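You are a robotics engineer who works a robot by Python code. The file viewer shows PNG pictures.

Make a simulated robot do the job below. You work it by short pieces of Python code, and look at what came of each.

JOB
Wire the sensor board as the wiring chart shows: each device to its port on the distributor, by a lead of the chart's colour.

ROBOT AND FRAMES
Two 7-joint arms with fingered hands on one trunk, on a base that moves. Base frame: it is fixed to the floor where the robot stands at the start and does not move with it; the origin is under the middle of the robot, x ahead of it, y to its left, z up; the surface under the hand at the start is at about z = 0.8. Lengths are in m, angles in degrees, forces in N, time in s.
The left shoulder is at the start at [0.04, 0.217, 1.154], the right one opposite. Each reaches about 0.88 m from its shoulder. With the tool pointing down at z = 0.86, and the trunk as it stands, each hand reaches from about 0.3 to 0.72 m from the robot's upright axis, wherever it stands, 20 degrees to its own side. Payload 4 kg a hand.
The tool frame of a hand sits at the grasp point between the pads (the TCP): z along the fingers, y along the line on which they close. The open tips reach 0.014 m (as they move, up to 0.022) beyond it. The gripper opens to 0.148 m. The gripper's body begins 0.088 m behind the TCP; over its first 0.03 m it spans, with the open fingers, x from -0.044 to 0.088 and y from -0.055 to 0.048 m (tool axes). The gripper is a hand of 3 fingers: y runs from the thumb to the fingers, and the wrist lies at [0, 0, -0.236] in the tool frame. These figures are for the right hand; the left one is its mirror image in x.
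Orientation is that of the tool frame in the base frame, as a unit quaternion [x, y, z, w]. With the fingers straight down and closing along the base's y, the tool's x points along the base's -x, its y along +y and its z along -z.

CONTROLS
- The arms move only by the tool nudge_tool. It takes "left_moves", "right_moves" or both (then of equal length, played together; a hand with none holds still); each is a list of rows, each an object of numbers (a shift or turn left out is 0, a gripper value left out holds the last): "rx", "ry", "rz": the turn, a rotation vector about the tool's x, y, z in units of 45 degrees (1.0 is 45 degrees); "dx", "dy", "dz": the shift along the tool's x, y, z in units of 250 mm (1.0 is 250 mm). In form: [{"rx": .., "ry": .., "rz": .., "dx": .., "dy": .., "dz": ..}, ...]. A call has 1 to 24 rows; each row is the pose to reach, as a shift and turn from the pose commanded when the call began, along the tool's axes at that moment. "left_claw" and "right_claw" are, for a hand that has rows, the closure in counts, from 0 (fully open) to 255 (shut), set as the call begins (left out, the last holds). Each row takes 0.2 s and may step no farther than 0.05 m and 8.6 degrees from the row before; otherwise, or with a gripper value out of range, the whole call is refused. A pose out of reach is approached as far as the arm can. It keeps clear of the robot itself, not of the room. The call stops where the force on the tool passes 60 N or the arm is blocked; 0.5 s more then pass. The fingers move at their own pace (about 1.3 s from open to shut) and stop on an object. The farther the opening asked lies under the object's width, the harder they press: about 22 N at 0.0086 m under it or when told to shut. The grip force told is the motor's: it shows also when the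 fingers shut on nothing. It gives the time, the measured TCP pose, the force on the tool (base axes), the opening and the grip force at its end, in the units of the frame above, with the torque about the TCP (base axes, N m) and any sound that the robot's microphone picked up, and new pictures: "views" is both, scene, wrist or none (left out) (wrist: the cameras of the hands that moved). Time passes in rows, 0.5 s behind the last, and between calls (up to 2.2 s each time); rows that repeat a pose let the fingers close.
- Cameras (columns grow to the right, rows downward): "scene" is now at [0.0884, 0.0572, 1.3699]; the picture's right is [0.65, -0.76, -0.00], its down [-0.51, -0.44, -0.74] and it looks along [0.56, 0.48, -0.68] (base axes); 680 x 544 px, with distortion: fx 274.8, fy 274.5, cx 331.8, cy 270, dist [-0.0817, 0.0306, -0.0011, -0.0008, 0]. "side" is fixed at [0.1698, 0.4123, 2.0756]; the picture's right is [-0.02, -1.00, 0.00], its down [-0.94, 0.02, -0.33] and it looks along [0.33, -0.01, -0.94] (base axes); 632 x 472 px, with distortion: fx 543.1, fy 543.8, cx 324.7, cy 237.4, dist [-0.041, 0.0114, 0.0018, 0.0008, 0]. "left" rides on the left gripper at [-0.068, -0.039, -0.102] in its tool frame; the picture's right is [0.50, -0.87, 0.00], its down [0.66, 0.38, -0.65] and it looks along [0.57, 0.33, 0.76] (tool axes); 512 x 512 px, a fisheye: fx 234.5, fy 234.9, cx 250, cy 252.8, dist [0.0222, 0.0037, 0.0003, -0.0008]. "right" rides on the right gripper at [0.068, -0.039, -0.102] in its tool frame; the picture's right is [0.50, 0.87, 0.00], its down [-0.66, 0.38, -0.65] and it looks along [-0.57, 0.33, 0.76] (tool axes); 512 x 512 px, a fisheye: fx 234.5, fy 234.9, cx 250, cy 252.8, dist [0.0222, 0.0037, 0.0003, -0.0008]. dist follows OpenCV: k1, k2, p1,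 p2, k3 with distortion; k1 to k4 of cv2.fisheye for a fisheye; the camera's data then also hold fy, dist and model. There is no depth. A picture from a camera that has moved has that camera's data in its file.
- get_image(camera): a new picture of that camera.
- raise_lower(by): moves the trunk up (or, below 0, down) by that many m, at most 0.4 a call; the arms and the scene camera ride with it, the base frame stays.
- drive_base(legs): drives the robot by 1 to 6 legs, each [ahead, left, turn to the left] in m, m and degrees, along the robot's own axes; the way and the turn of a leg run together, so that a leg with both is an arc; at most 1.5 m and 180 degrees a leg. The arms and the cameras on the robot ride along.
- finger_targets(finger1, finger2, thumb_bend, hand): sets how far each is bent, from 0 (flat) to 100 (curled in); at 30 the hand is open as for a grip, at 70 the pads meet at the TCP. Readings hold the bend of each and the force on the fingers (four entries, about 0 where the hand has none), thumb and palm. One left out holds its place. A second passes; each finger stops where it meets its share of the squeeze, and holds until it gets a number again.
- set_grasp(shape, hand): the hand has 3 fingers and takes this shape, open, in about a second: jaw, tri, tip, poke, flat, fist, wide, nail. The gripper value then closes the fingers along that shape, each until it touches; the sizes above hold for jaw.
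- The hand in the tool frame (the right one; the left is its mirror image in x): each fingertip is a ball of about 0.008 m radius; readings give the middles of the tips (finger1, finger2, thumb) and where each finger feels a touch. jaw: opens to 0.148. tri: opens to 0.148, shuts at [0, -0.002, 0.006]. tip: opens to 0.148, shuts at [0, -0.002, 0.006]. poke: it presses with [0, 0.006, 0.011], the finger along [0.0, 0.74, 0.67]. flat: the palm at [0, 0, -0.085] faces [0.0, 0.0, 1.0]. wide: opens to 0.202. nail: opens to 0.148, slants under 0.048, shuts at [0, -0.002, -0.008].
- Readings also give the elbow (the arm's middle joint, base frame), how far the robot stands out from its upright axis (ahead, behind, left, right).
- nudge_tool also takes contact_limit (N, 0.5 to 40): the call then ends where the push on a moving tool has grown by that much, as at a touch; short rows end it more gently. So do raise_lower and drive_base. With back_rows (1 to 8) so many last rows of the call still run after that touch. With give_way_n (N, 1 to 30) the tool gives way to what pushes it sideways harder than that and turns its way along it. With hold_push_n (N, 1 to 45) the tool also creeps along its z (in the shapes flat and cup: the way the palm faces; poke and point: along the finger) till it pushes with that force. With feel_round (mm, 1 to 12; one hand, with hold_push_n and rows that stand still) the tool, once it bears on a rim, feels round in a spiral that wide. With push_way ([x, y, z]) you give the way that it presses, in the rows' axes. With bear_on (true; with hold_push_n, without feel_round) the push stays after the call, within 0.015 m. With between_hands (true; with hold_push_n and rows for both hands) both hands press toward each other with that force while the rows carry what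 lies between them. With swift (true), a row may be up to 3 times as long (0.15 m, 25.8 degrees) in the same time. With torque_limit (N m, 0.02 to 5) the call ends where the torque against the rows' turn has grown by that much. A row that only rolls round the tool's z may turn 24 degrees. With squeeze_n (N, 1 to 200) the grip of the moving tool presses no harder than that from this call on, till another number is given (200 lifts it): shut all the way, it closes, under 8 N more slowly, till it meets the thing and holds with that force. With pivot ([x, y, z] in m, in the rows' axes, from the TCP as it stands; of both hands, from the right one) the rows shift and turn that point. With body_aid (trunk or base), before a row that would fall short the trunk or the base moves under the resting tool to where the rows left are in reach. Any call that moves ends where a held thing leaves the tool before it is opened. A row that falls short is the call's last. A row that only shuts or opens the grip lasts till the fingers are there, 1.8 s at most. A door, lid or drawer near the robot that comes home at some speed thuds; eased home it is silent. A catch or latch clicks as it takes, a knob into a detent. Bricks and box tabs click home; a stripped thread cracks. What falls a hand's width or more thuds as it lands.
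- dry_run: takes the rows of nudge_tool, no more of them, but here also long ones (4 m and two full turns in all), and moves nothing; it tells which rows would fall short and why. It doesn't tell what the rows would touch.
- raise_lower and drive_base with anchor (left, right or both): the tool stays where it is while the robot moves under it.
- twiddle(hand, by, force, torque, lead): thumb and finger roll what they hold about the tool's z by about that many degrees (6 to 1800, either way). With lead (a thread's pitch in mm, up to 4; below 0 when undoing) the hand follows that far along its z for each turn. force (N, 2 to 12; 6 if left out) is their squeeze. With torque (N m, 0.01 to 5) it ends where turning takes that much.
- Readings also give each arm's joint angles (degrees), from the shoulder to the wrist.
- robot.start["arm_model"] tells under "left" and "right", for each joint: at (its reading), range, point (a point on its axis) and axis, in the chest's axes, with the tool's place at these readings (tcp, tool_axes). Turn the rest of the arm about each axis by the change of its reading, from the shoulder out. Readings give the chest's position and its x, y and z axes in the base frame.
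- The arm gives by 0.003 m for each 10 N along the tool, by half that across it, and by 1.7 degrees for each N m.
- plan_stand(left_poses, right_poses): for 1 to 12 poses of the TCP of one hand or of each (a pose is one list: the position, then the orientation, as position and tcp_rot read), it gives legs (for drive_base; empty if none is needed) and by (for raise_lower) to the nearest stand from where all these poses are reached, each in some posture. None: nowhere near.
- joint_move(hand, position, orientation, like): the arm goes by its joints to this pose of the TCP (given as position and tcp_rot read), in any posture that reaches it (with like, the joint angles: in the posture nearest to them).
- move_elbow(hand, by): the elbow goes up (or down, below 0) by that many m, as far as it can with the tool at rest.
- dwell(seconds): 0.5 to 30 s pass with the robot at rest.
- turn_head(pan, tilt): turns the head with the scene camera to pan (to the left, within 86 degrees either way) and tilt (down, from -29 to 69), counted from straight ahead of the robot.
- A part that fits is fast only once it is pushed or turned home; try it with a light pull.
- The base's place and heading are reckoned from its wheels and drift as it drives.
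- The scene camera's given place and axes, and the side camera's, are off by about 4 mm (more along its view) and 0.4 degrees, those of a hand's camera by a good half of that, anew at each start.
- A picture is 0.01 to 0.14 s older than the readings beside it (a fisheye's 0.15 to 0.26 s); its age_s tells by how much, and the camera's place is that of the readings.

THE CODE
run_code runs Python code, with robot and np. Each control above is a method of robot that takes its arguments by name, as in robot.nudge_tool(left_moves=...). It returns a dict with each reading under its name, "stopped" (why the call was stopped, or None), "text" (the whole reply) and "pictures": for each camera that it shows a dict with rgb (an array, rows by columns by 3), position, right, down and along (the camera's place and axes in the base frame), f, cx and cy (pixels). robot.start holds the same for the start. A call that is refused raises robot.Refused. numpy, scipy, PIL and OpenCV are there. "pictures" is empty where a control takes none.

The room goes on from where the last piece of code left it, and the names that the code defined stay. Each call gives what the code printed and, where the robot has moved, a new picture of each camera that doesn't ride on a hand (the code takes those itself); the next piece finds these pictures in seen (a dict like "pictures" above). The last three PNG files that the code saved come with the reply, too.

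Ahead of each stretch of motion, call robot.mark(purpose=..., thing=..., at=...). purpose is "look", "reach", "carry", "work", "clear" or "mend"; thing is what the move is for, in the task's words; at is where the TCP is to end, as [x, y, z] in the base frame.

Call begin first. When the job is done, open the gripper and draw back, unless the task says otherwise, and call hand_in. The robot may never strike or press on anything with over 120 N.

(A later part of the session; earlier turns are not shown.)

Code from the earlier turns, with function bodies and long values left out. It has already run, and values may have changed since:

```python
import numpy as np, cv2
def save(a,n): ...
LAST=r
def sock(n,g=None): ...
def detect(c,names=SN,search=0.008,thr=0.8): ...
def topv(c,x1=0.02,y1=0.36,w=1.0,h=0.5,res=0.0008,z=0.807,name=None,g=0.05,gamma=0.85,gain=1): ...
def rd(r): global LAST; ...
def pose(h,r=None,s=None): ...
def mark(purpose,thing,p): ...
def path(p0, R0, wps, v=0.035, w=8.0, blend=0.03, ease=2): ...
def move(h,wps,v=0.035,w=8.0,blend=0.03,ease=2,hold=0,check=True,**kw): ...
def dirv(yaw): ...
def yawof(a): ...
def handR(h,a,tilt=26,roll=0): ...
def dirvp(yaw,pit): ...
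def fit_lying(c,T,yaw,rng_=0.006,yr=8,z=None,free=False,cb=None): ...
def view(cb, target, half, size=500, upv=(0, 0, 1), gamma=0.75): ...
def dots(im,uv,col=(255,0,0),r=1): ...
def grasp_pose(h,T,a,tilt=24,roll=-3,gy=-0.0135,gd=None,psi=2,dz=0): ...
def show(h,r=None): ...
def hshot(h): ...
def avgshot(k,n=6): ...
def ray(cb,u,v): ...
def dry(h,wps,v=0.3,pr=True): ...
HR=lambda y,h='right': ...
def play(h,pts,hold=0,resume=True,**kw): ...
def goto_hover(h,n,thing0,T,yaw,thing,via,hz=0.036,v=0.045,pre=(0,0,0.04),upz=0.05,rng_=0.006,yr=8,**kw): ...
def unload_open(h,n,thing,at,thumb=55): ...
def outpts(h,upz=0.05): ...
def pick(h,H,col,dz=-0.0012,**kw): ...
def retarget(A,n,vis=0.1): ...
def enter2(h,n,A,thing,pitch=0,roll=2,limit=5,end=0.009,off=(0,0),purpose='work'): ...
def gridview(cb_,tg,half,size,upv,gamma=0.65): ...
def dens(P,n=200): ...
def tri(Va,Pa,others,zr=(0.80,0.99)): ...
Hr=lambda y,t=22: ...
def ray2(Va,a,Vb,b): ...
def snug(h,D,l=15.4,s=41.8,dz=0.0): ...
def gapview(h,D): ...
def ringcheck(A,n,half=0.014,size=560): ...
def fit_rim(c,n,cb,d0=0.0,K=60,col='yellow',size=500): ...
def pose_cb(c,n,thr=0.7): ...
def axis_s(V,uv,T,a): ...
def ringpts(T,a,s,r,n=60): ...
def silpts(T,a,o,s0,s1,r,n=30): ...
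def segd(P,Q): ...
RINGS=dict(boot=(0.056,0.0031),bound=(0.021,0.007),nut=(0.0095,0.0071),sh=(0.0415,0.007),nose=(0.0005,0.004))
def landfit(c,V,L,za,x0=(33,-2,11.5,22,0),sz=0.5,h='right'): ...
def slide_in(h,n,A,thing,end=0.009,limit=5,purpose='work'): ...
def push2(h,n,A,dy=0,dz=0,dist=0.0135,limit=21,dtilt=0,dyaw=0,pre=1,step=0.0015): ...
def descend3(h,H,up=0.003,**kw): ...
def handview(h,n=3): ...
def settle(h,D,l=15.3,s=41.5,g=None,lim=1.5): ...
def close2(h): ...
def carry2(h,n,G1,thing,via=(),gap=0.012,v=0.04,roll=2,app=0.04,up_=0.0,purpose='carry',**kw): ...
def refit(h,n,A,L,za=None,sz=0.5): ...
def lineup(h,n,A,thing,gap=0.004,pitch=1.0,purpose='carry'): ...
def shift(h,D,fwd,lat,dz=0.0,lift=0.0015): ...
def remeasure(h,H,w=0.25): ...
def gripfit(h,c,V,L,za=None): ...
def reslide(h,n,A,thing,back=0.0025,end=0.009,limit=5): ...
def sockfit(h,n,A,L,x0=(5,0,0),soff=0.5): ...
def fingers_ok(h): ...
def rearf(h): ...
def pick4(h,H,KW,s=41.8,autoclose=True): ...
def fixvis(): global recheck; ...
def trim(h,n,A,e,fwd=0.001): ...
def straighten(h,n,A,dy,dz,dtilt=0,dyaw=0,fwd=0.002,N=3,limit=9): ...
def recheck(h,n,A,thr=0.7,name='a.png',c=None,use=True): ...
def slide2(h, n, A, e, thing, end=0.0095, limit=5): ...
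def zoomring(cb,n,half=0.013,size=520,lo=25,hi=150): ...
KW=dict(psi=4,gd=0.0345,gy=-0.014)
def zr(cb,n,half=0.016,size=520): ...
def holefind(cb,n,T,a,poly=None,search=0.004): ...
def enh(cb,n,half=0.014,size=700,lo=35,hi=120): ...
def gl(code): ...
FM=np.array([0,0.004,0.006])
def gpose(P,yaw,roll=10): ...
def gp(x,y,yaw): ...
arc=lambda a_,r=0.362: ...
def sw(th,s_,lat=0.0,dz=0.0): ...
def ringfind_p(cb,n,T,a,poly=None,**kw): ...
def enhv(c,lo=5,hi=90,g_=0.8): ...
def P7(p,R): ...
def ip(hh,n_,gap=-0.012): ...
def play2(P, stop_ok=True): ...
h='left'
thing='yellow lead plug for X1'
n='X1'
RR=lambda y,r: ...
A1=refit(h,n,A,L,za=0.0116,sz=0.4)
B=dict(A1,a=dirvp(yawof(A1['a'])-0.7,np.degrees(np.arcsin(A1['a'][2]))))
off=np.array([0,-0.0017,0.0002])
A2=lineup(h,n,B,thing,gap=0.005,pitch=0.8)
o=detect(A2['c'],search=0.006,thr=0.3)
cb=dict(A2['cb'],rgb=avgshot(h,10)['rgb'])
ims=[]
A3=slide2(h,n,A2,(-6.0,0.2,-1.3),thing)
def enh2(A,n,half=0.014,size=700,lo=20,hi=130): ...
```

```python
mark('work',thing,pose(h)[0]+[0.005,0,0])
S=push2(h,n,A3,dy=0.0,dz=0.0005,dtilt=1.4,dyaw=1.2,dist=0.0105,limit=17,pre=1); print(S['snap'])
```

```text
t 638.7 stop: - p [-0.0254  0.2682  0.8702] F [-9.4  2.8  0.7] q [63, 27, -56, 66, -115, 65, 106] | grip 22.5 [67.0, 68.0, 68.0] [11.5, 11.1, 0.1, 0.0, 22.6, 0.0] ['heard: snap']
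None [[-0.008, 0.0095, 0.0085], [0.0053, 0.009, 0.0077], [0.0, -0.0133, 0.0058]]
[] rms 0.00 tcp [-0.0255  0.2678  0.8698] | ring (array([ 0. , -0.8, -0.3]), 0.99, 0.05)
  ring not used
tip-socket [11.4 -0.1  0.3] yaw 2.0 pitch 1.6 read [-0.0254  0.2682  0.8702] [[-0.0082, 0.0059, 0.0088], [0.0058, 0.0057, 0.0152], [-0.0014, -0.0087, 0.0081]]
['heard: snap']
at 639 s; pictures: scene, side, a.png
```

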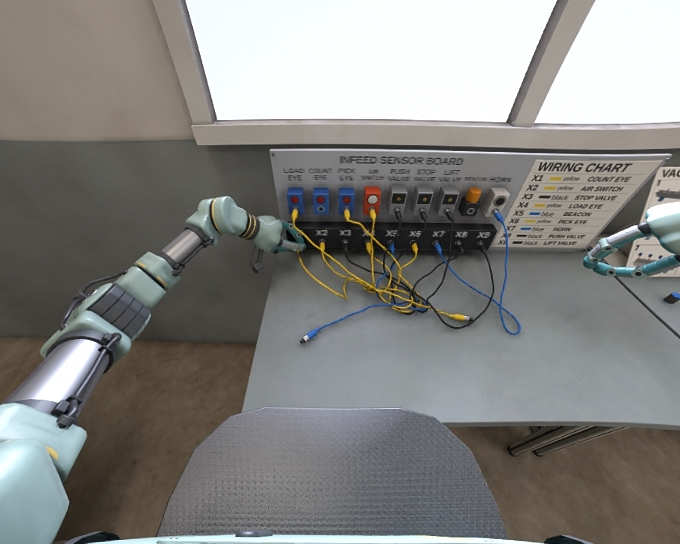

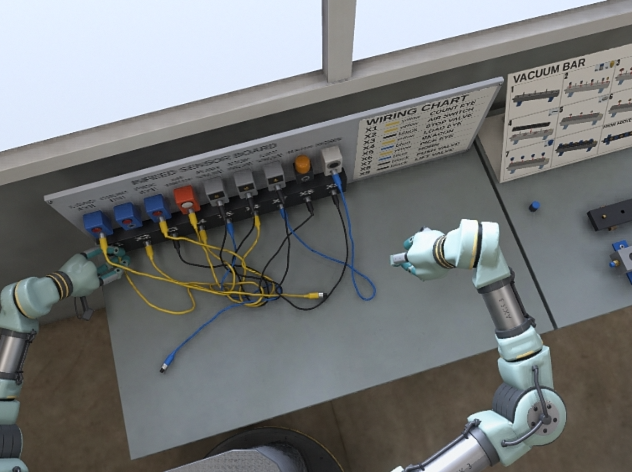

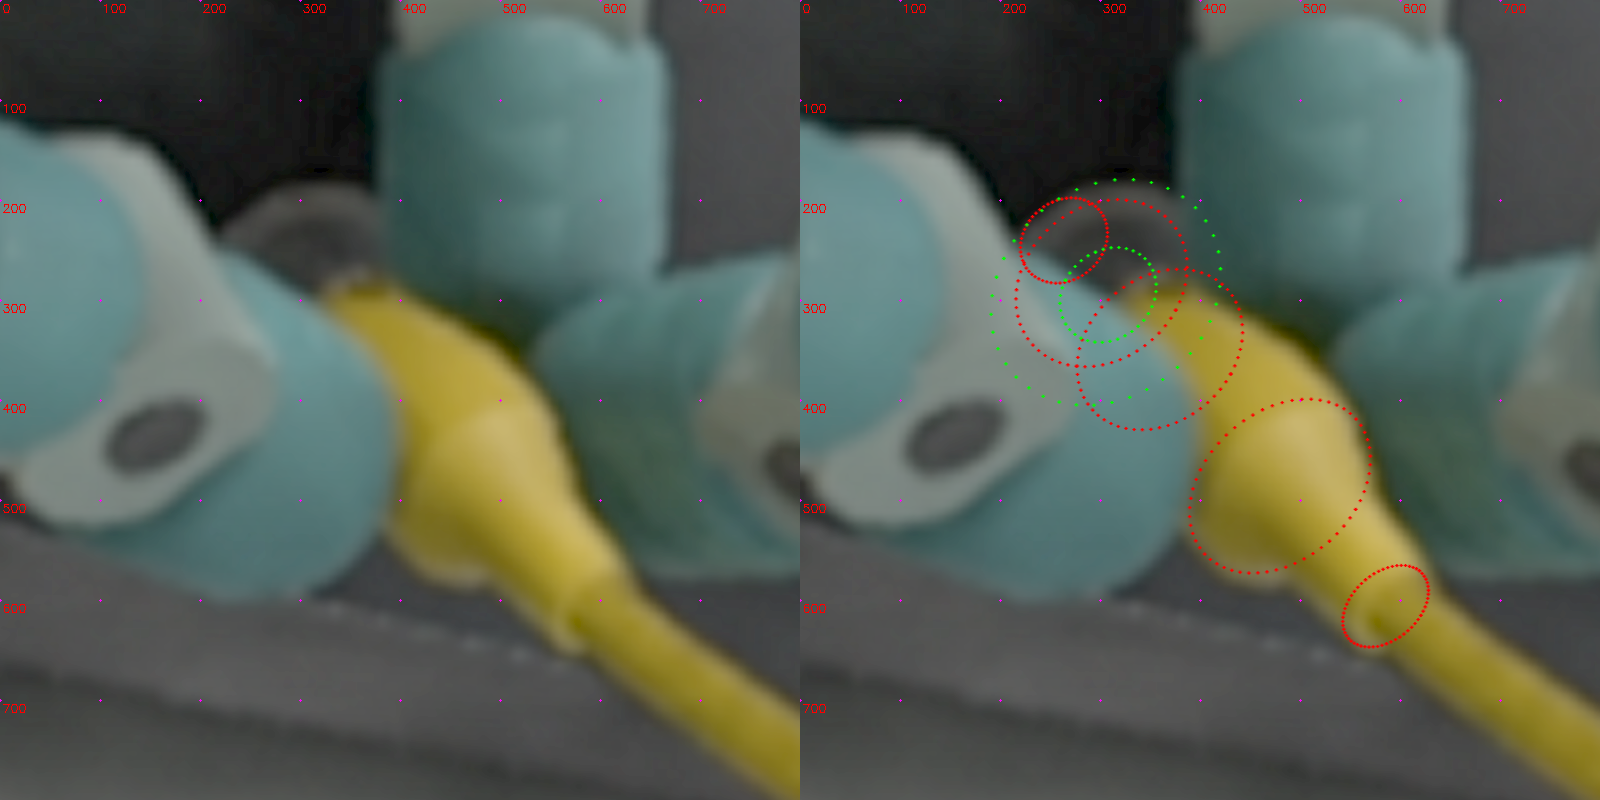

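```python
cs=avgshot('scene',10); cd=avgshot('side',10)
save(np.hstack([topv(k,-0.05,0.10,0.42,0.32,0.00055,g=0.05,z=0.805) for k in (cs,cd)]),'a.png')
T,a,s=fit_lying(cs,np.array([-0.23,-0.182,0.807]),-103,0.008,10); print(T,yawof(a),s); Ta_,ya_=T,yawof(a)
for t,y in [((-0.28,-0.17),-110),((-0.30,-0.16),-118),((-0.32,-0.15),-128)]:
    pg,R_=grasp_pose('left',np.array([*t,0.807]),dirv(y),**KW); print(t)
    dry('left',[(np.array([-0.18,0.28,0.95]),HR(-10,h)),(np.array([-0.28,0.05,0.98]),HR(-70,h)),(pg+[0,0,0.04],R_),(pg,R_)])
def gR(P,yaw,roll=10,tilt=0):
    R=handR('right',dirv(yaw),tilt,roll); return np.array(P,float)-R@FM,R
dry('right',[gR((-0.24,-0.10,0.93),-20),gR((-0.23,-0.05,0.827),-20),gR((-0.228,-0.235,0.827),-20),gR((-0.228,-0.235,0.88),-10),gR((-0.20,-0.15,0.86),75),gR((-0.197,-0.145,0.81),75),gR((-0.28,-0.13,0.81),65)])
```

```text
[-0.2301 -0.1818  0.807 ] -103.64374525093797 3.2489811891283615
(-0.28, -0.17)
7 every row is in reach
(-0.3, -0.16)
7 every row is in reach
(-0.32, -0.15)
7 every row is in reach
12 every row is in reach
at 639 s; pictures: scene, side, a.png
```

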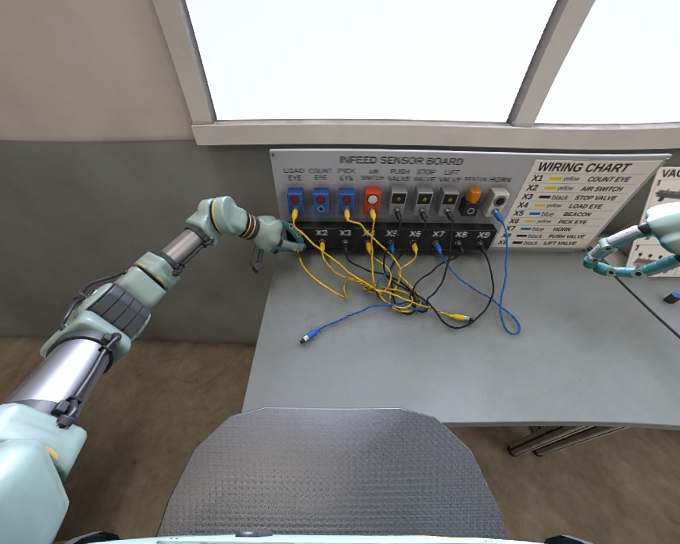

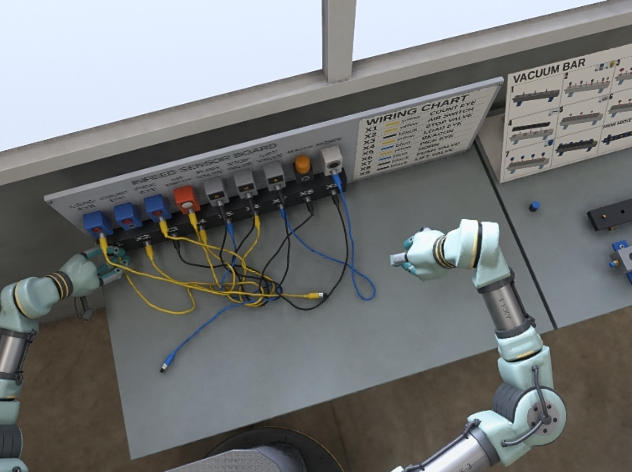

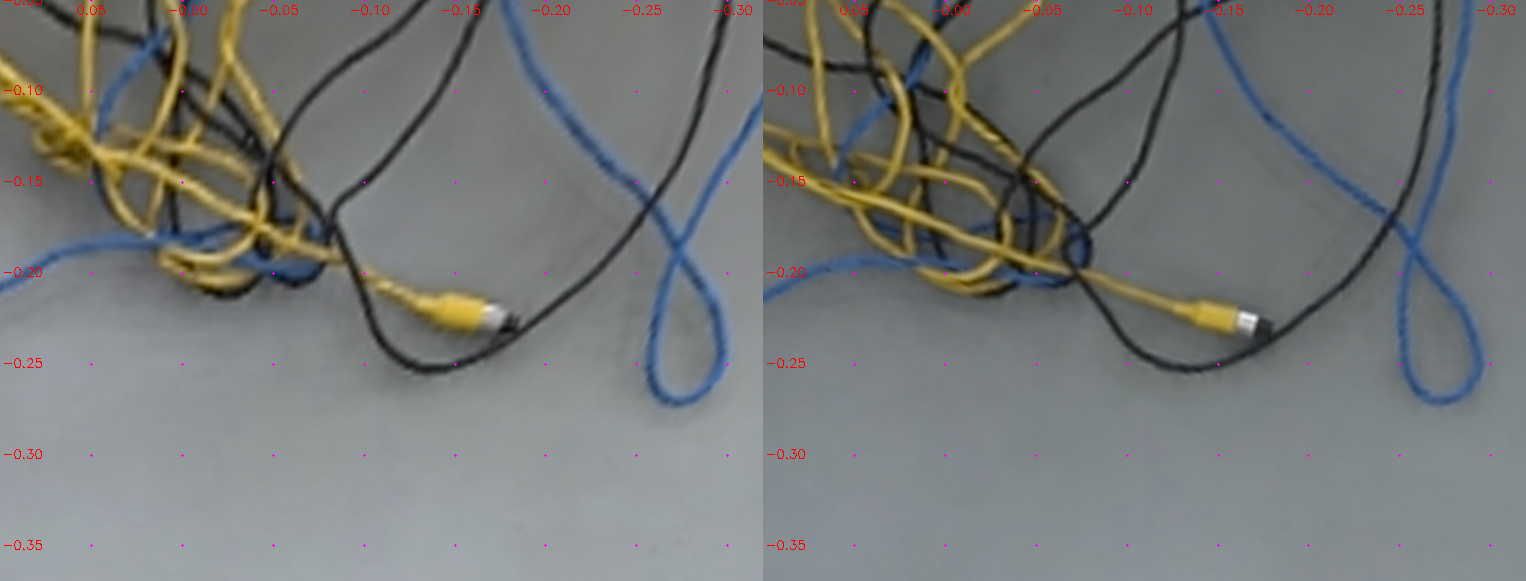

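```python
unload_open('left','X1',thing,np.array([-0.27,0.24,1.0]))
rd(robot.finger_targets(finger1=70,finger2=70,thumb_bend=42,hand='right')); print(LAST['right_fingertips'])
p0,R0=pose('left'); y_=R0[:,1]; u_=np.array([0,0.67,0.74])
pl_=[(p0+y_*0.004+[-0.001,0,0]+u_*0.001,R0),(p0+y_*0.005+[-0.003,0,0]+u_*0.008,R0),(p0+y_*0.005+[-0.010,0,0]+u_*0.022,R0),(p0+y_*0.005+[-0.028,0,0]+u_*0.032,R0)]
pl_+=path(*pl_[-1],[(np.array([-0.17,0.31,0.93]),RR(-10,-28)),(np.array([-0.29,0.24,1.0]),HR(-55,'left'))],v=0.03,blend=0.04,ease=2)
g0=gR((-0.233,-0.04,0.829),-20)
pr=path(*pose('right'),[gR((-0.29,-0.16,0.98),10,6,12),gR((-0.25,-0.04,0.88),-20),g0],v=0.035,blend=0.03,ease=2)
print(len(pl_),len(pr)); mark('reach','black lead lying over the yellow plug',g0[0]); play2({'left':pl_,'right':pr})
c=hshot('right'); save(cv2.resize(c['rgb'],(900,900),interpolation=cv2.INTER_CUBIC),'a.png')
```

```text
t 639.3 stop: - p [-0.0245  0.2683  0.871 ] F [-3.4  4.  -1.2] q [62, 27, -56, 67, -116, 65, 108] | grip 22.3 [67.0, 68.0, 68.0] [10.8, 9.6, 0.0, 0.0, 24.0, 0.0] []
t 640.9 stop: - p [-0.0259  0.2648  0.8737] F [-0.8 -0.4  1. ] q [62, 27, -56, 67, -116, 65, 108] | grip 0.2 [68.0, 70.0, 54.0] [0.0, 0.0, 0.1, 0.1, 0.0, 0.0] []
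[[0.0075, 0.0038, 0.0059], [-0.0065, 0.0039, 0.0057], [0.0, -0.0595, 0.0061]]
17 14
t 646.5 stop: - p [-0.2892  0.24    0.999 ] F [0.2 0.  0.6] q [89, 39, -74, 128, -125, 99, 93] | grip 0.0 [69.0, 70.0, 55.0] [0.0, 0.0, 0.1, 0.0, 0.0, 0.0] []
t 646.5 stop: - p [-0.2337 -0.0417  0.8349] F [ 0.1 -0.8 -0.8] q [78, 35, -86, 99, -144, 122, 132] | grip 0.1 [70.0, 70.0, 44.0] [0.0, 0.1, 0.0, 0.1, 0.1, 0.0] []
at 646 s; pictures: scene, side, a.png
```

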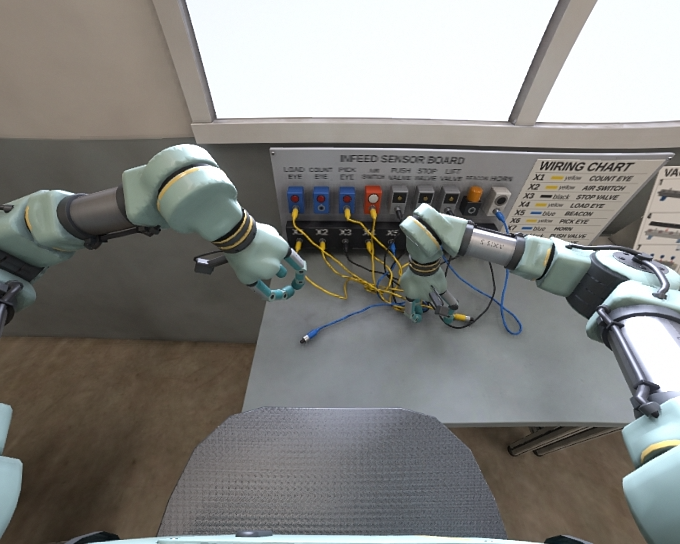

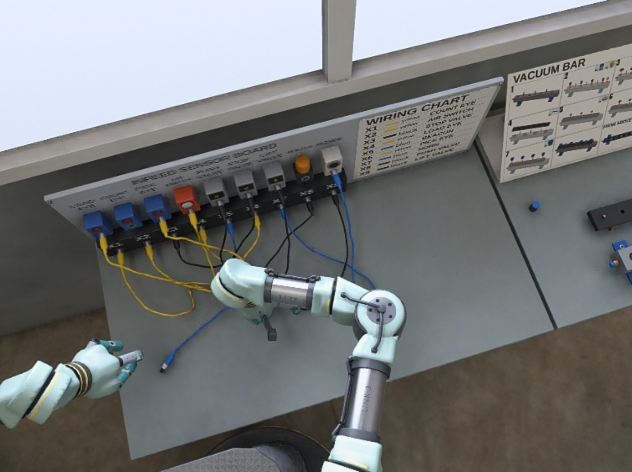

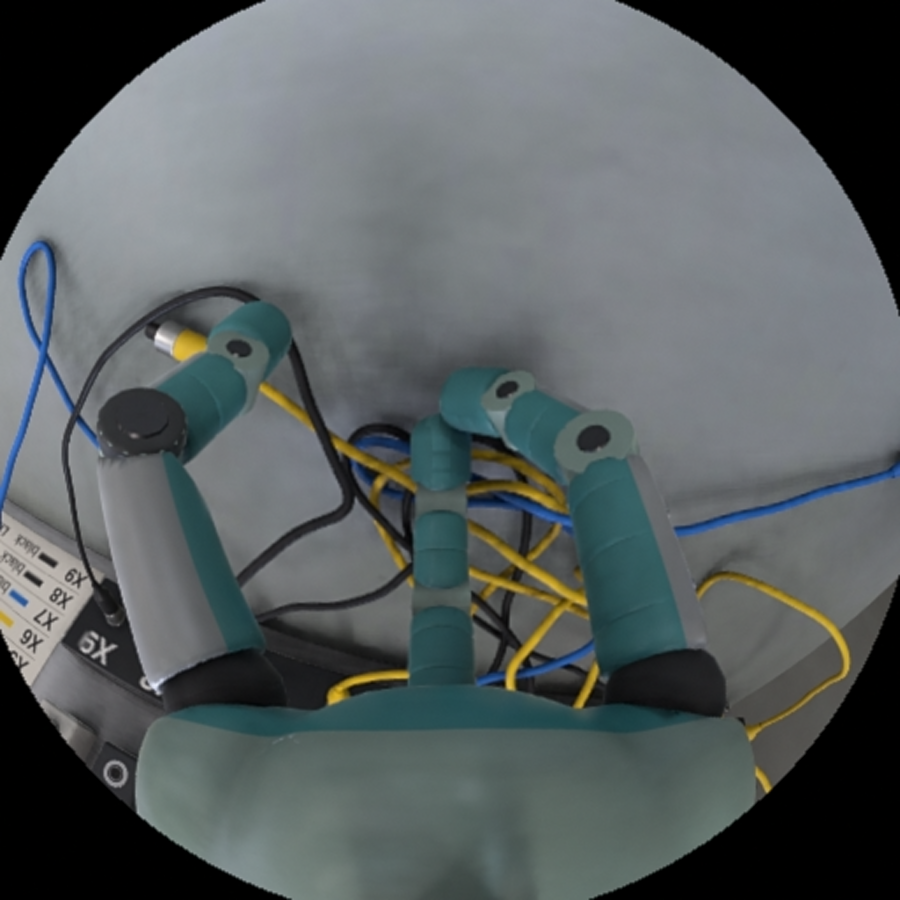

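```python
h='right'; g1=gR((-0.215,-0.232,0.828),-15); mark('work','black lead lying over the yellow plug',g1[0])
move(h,[gR((-0.223,-0.072,0.829),-20),gR((-0.212,-0.105,0.828),-20),g1],v=0.016,blend=0.02,ease=2); show(h)
c=hshot('right'); cs=avgshot('scene',4); save(np.hstack([cv2.resize(c['rgb'],(700,700),interpolation=cv2.INTER_CUBIC),topv(cs,-0.05,0.05,0.385,0.385,0.00055,g=0.05,z=0.805)[:700]]),'a.png')
```

```text
t 649.9 stop: - p [-0.2159 -0.2374  0.834 ] F [-0.1  0.7  0.8] q [79, 55, -87, 89, -139, 112, 104] | grip 0.1 [70.0, 70.0, 44.0] [0.0, 0.0, 0.0, 0.0, 0.0, 0.0] []
at 650 s; pictures: scene, side, a.png
```

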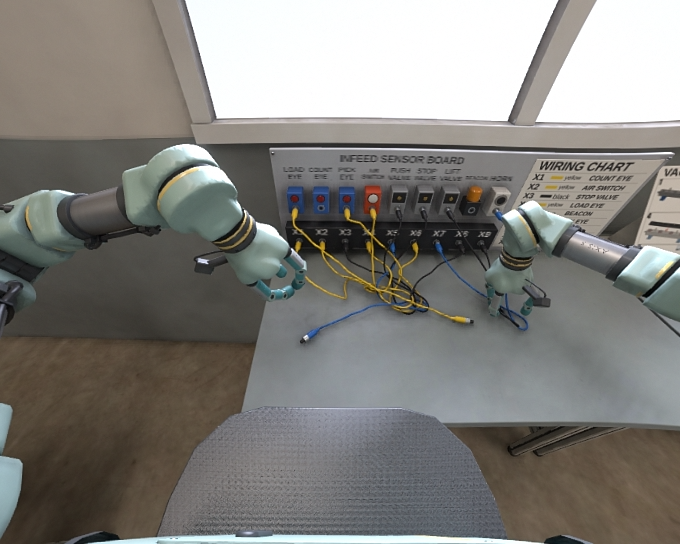

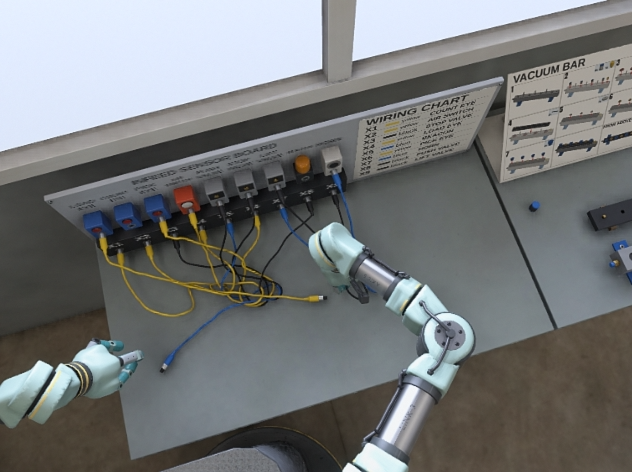

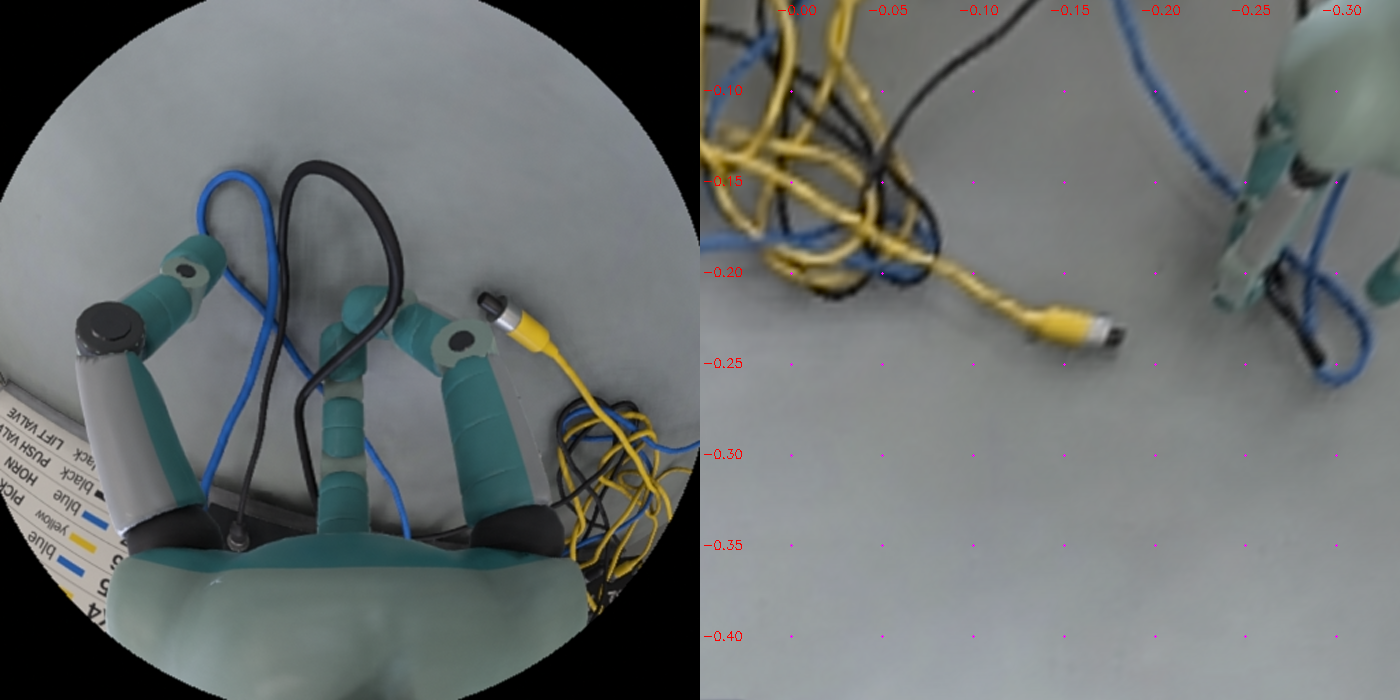

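```python
import inspect
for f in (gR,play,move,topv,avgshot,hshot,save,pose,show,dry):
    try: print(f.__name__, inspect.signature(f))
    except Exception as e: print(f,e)
print(pose('right'), pose('left'))
c1=avgshot('scene',6); c2=avgshot('side',6); c3=hshot('right')
print(type(c1), c1.keys())
```

```text
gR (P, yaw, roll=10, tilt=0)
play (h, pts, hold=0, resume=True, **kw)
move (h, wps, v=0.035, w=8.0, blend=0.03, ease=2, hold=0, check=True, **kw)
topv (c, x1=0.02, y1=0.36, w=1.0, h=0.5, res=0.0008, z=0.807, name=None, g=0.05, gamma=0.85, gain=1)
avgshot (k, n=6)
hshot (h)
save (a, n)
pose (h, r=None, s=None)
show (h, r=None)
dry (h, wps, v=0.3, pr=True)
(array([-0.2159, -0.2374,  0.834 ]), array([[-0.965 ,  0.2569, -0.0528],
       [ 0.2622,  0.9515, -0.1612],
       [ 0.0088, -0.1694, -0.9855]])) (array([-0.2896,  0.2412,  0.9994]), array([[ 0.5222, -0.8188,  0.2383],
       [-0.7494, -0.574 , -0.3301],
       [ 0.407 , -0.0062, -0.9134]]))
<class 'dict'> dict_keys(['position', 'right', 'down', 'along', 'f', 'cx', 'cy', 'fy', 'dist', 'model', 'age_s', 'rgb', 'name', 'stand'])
at 650 s; pictures: none, as the robot has not moved
```

```python
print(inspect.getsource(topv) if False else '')
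from PIL import Image
import cv2
def up(a,k): return cv2.resize(a,None,fx=k,fy=k,interpolation=cv2.INTER_CUBIC)
save(up(np.asarray(c1['rgb']).astype(np.uint8),2),'sc')
save(up(np.asarray(c3['rgb']).astype(np.uint8),2),'hr')
t=topv(c2,x1=0.02,y1=0.36,w=0.8,h=0.5,res=0.0007,name='tv')
print(type(t))
```

```text
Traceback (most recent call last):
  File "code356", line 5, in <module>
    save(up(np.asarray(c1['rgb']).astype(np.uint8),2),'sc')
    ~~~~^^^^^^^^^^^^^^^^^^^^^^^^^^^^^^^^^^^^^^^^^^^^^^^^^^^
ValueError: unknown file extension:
at 650 s; pictures: none, as the robot has not moved
```

```python
import types
users=[k for k,v in list(globals().items()) if isinstance(v,types.FunctionType) and 'up' in v.__code__.co_names]
print(users)
save(up(np.asarray(c1['rgb']).astype(np.uint8),2),'sc.png')
save(up(np.asarray(c3['rgb']).astype(np.uint8),2),'hr.png')
t=topv(c2,x1=0.02,y1=0.36,w=0.8,h=0.5,res=0.0007,name='tv.png')
print(type(t))
```

```text
[]
<class 'numpy.ndarray'>
at 650 s; pictures: sc.png, hr.png, tv.png
```

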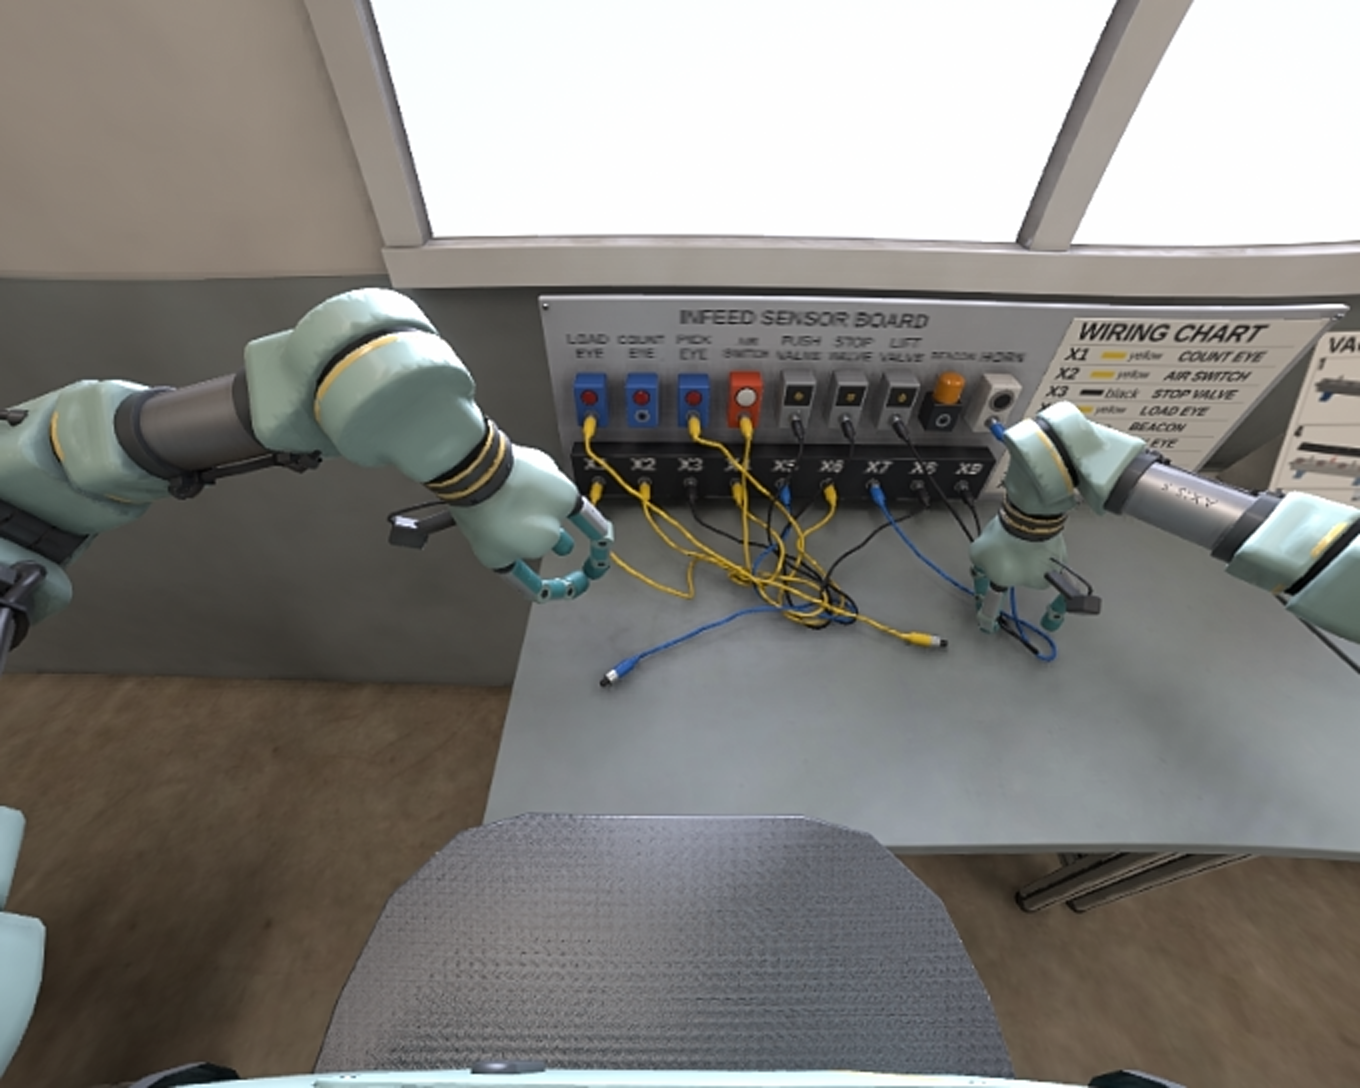

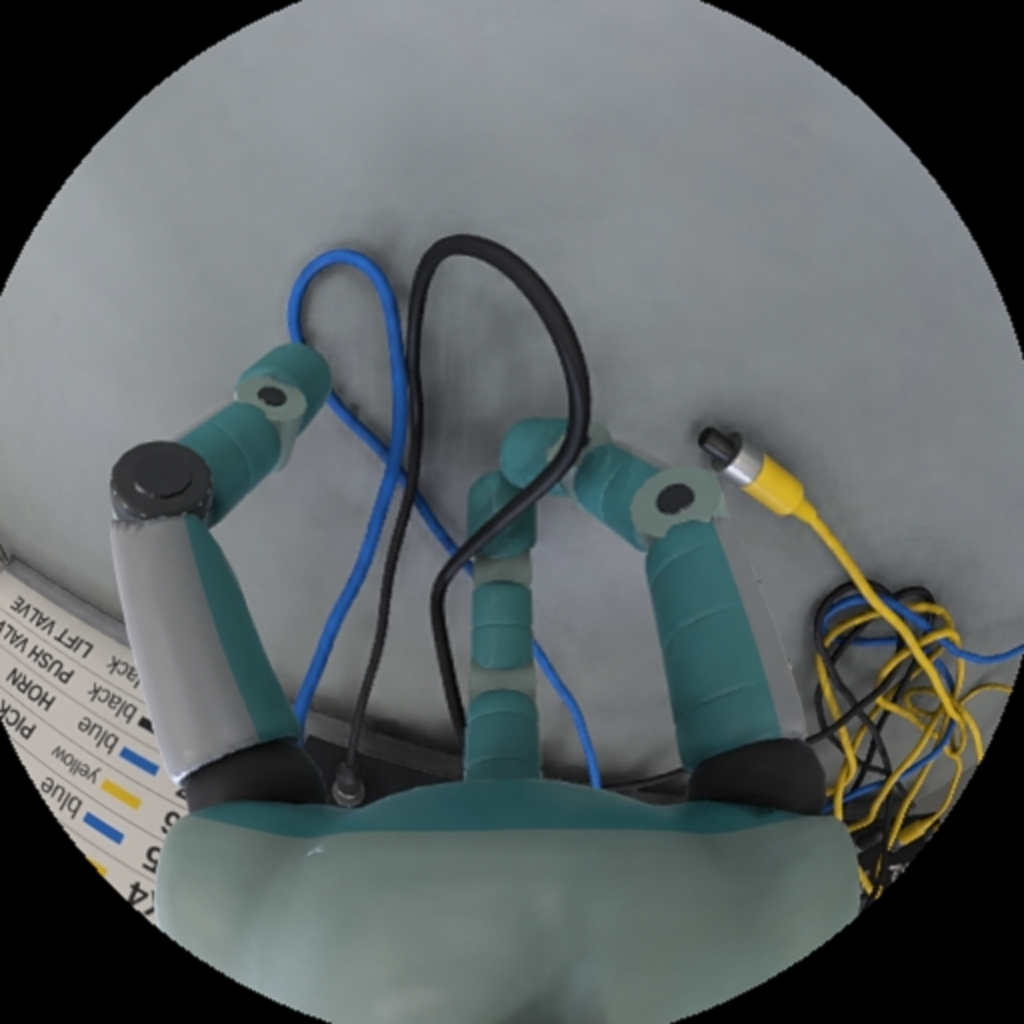

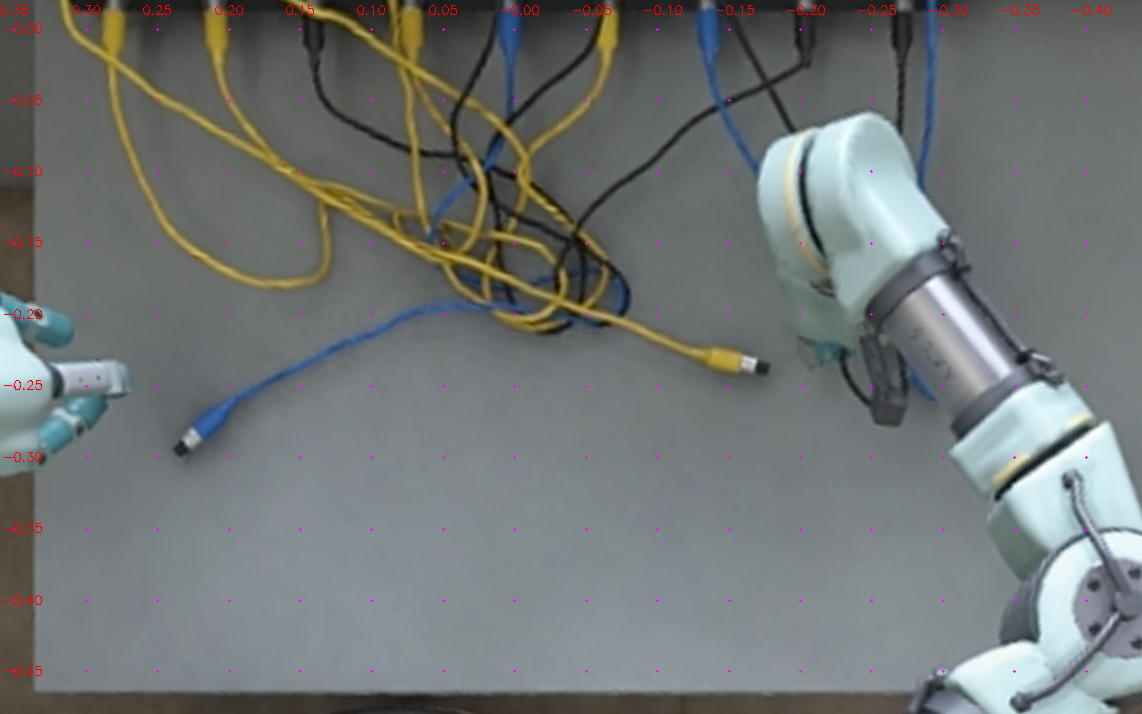

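```python
import dis
h='right'
p,Rr=pose(h)
p1=p+np.array([0.0,-0.028,-0.004])
mark('work','black lead (laying its loop aside)',p1)
pts=path(p,Rr,[(p1,Rr)],v=0.007,ease=1)
print(len(pts))
r=play(h,pts,hold=1,right_claw=120)
print(LAST['right_bend'],LAST['right_fingertips'])
c3=hshot('right'); save(up(np.asarray(c3['rgb']).astype(np.uint8),1.6),'hr.png')
c1=avgshot('scene',4); save(up(np.asarray(c1['rgb']).astype(np.uint8)[180:380,380:600],4),'sc.png')
```

```text
6
t 651.6 stop: - p [-0.2167 -0.2641  0.8294] F [-0.4 -0.1  0.3] q [78, 57, -87, 87, -138, 110, 102] | grip 0.1 [49.0, 49.0, 49.0] [0.0, 0.0, 0.0, 0.0, 0.0, 0.0] []
[49.0, 49.0, 49.0] [[0.0413, 0.0234, 0.006], [-0.0413, 0.0243, 0.0068], [0.0002, -0.0464, 0.0058]]
at 652 s; pictures: scene, side, hr.png, sc.png
```

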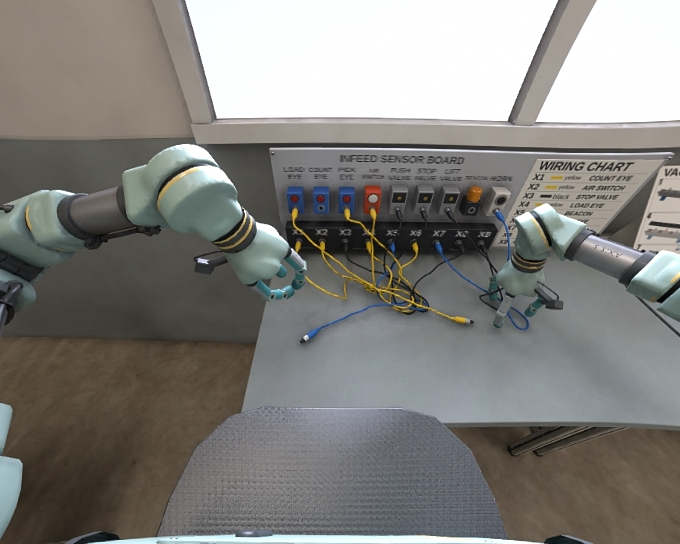

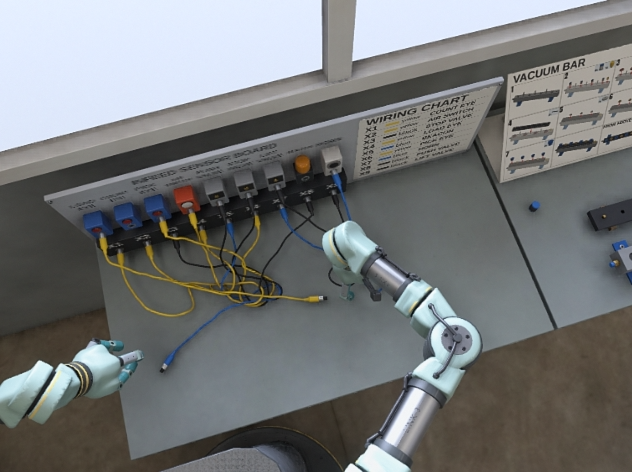

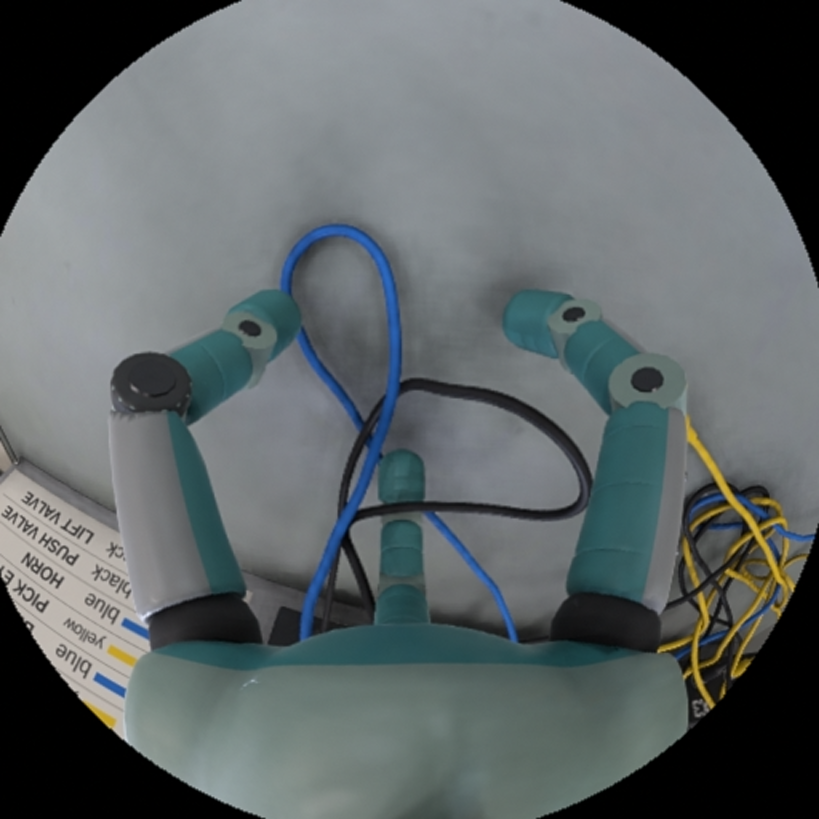

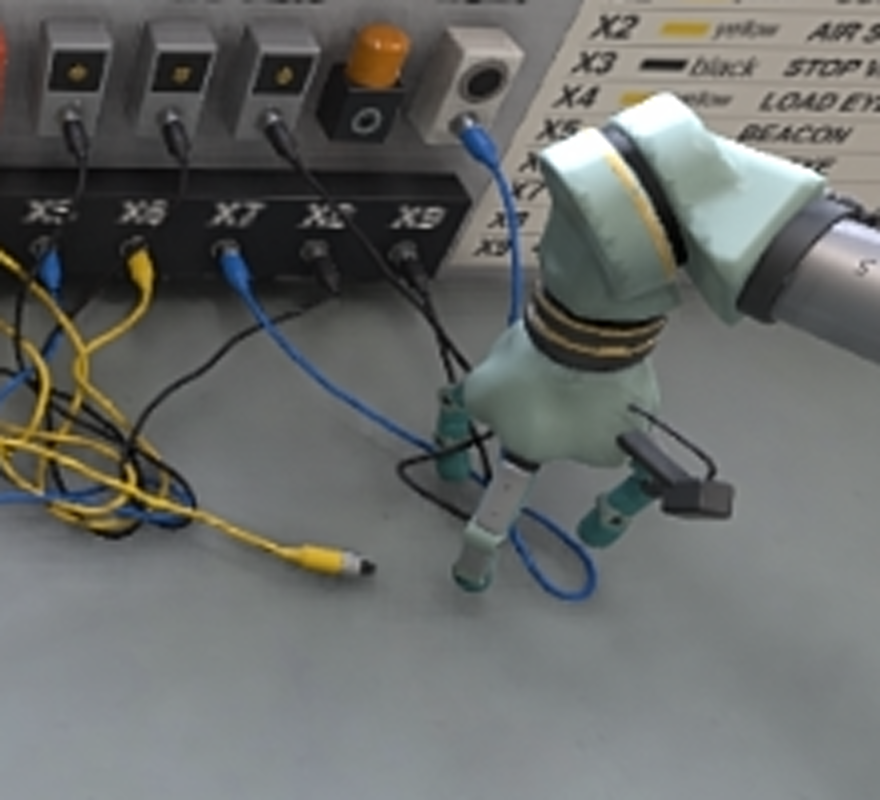

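```python
p,Rr=pose(h)
R2=HR(5,h)
print(np.round(Rr,2),np.round(R2,2))
p1=p+np.array([-0.003,-0.008,0.03]); p2=p+np.array([-0.012,0.012,0.075])
from scipy.spatial.transform import Rotation as Rot
Ra=Rot.from_euler('z',6,degrees=True).as_matrix()@Rr
Rb=Rot.from_euler('z',22,degrees=True).as_matrix()@Rr
mark('clear','black lead (laying its loop aside)',p2)
r=move(h,[(p1,Ra),(p2,Rb)],v=0.015,blend=0.015,ease=1,hold=1)
c3=hshot('right'); save(up(np.asarray(c3['rgb']).astype(np.uint8),1.6),'hr.png')
c1=avgshot('scene',4); save(up(np.asarray(c1['rgb']).astype(np.uint8)[180:380,380:600],4),'sc.png')
```

```text
[[-0.97  0.26 -0.05]
 [ 0.26  0.95 -0.16]
 [ 0.01 -0.17 -0.99]] [[-0.91 -0.09  0.41]
 [-0.08  1.    0.04]
 [-0.41  0.   -0.91]]
at 653 s; pictures: scene, side, hr.png, sc.png
```

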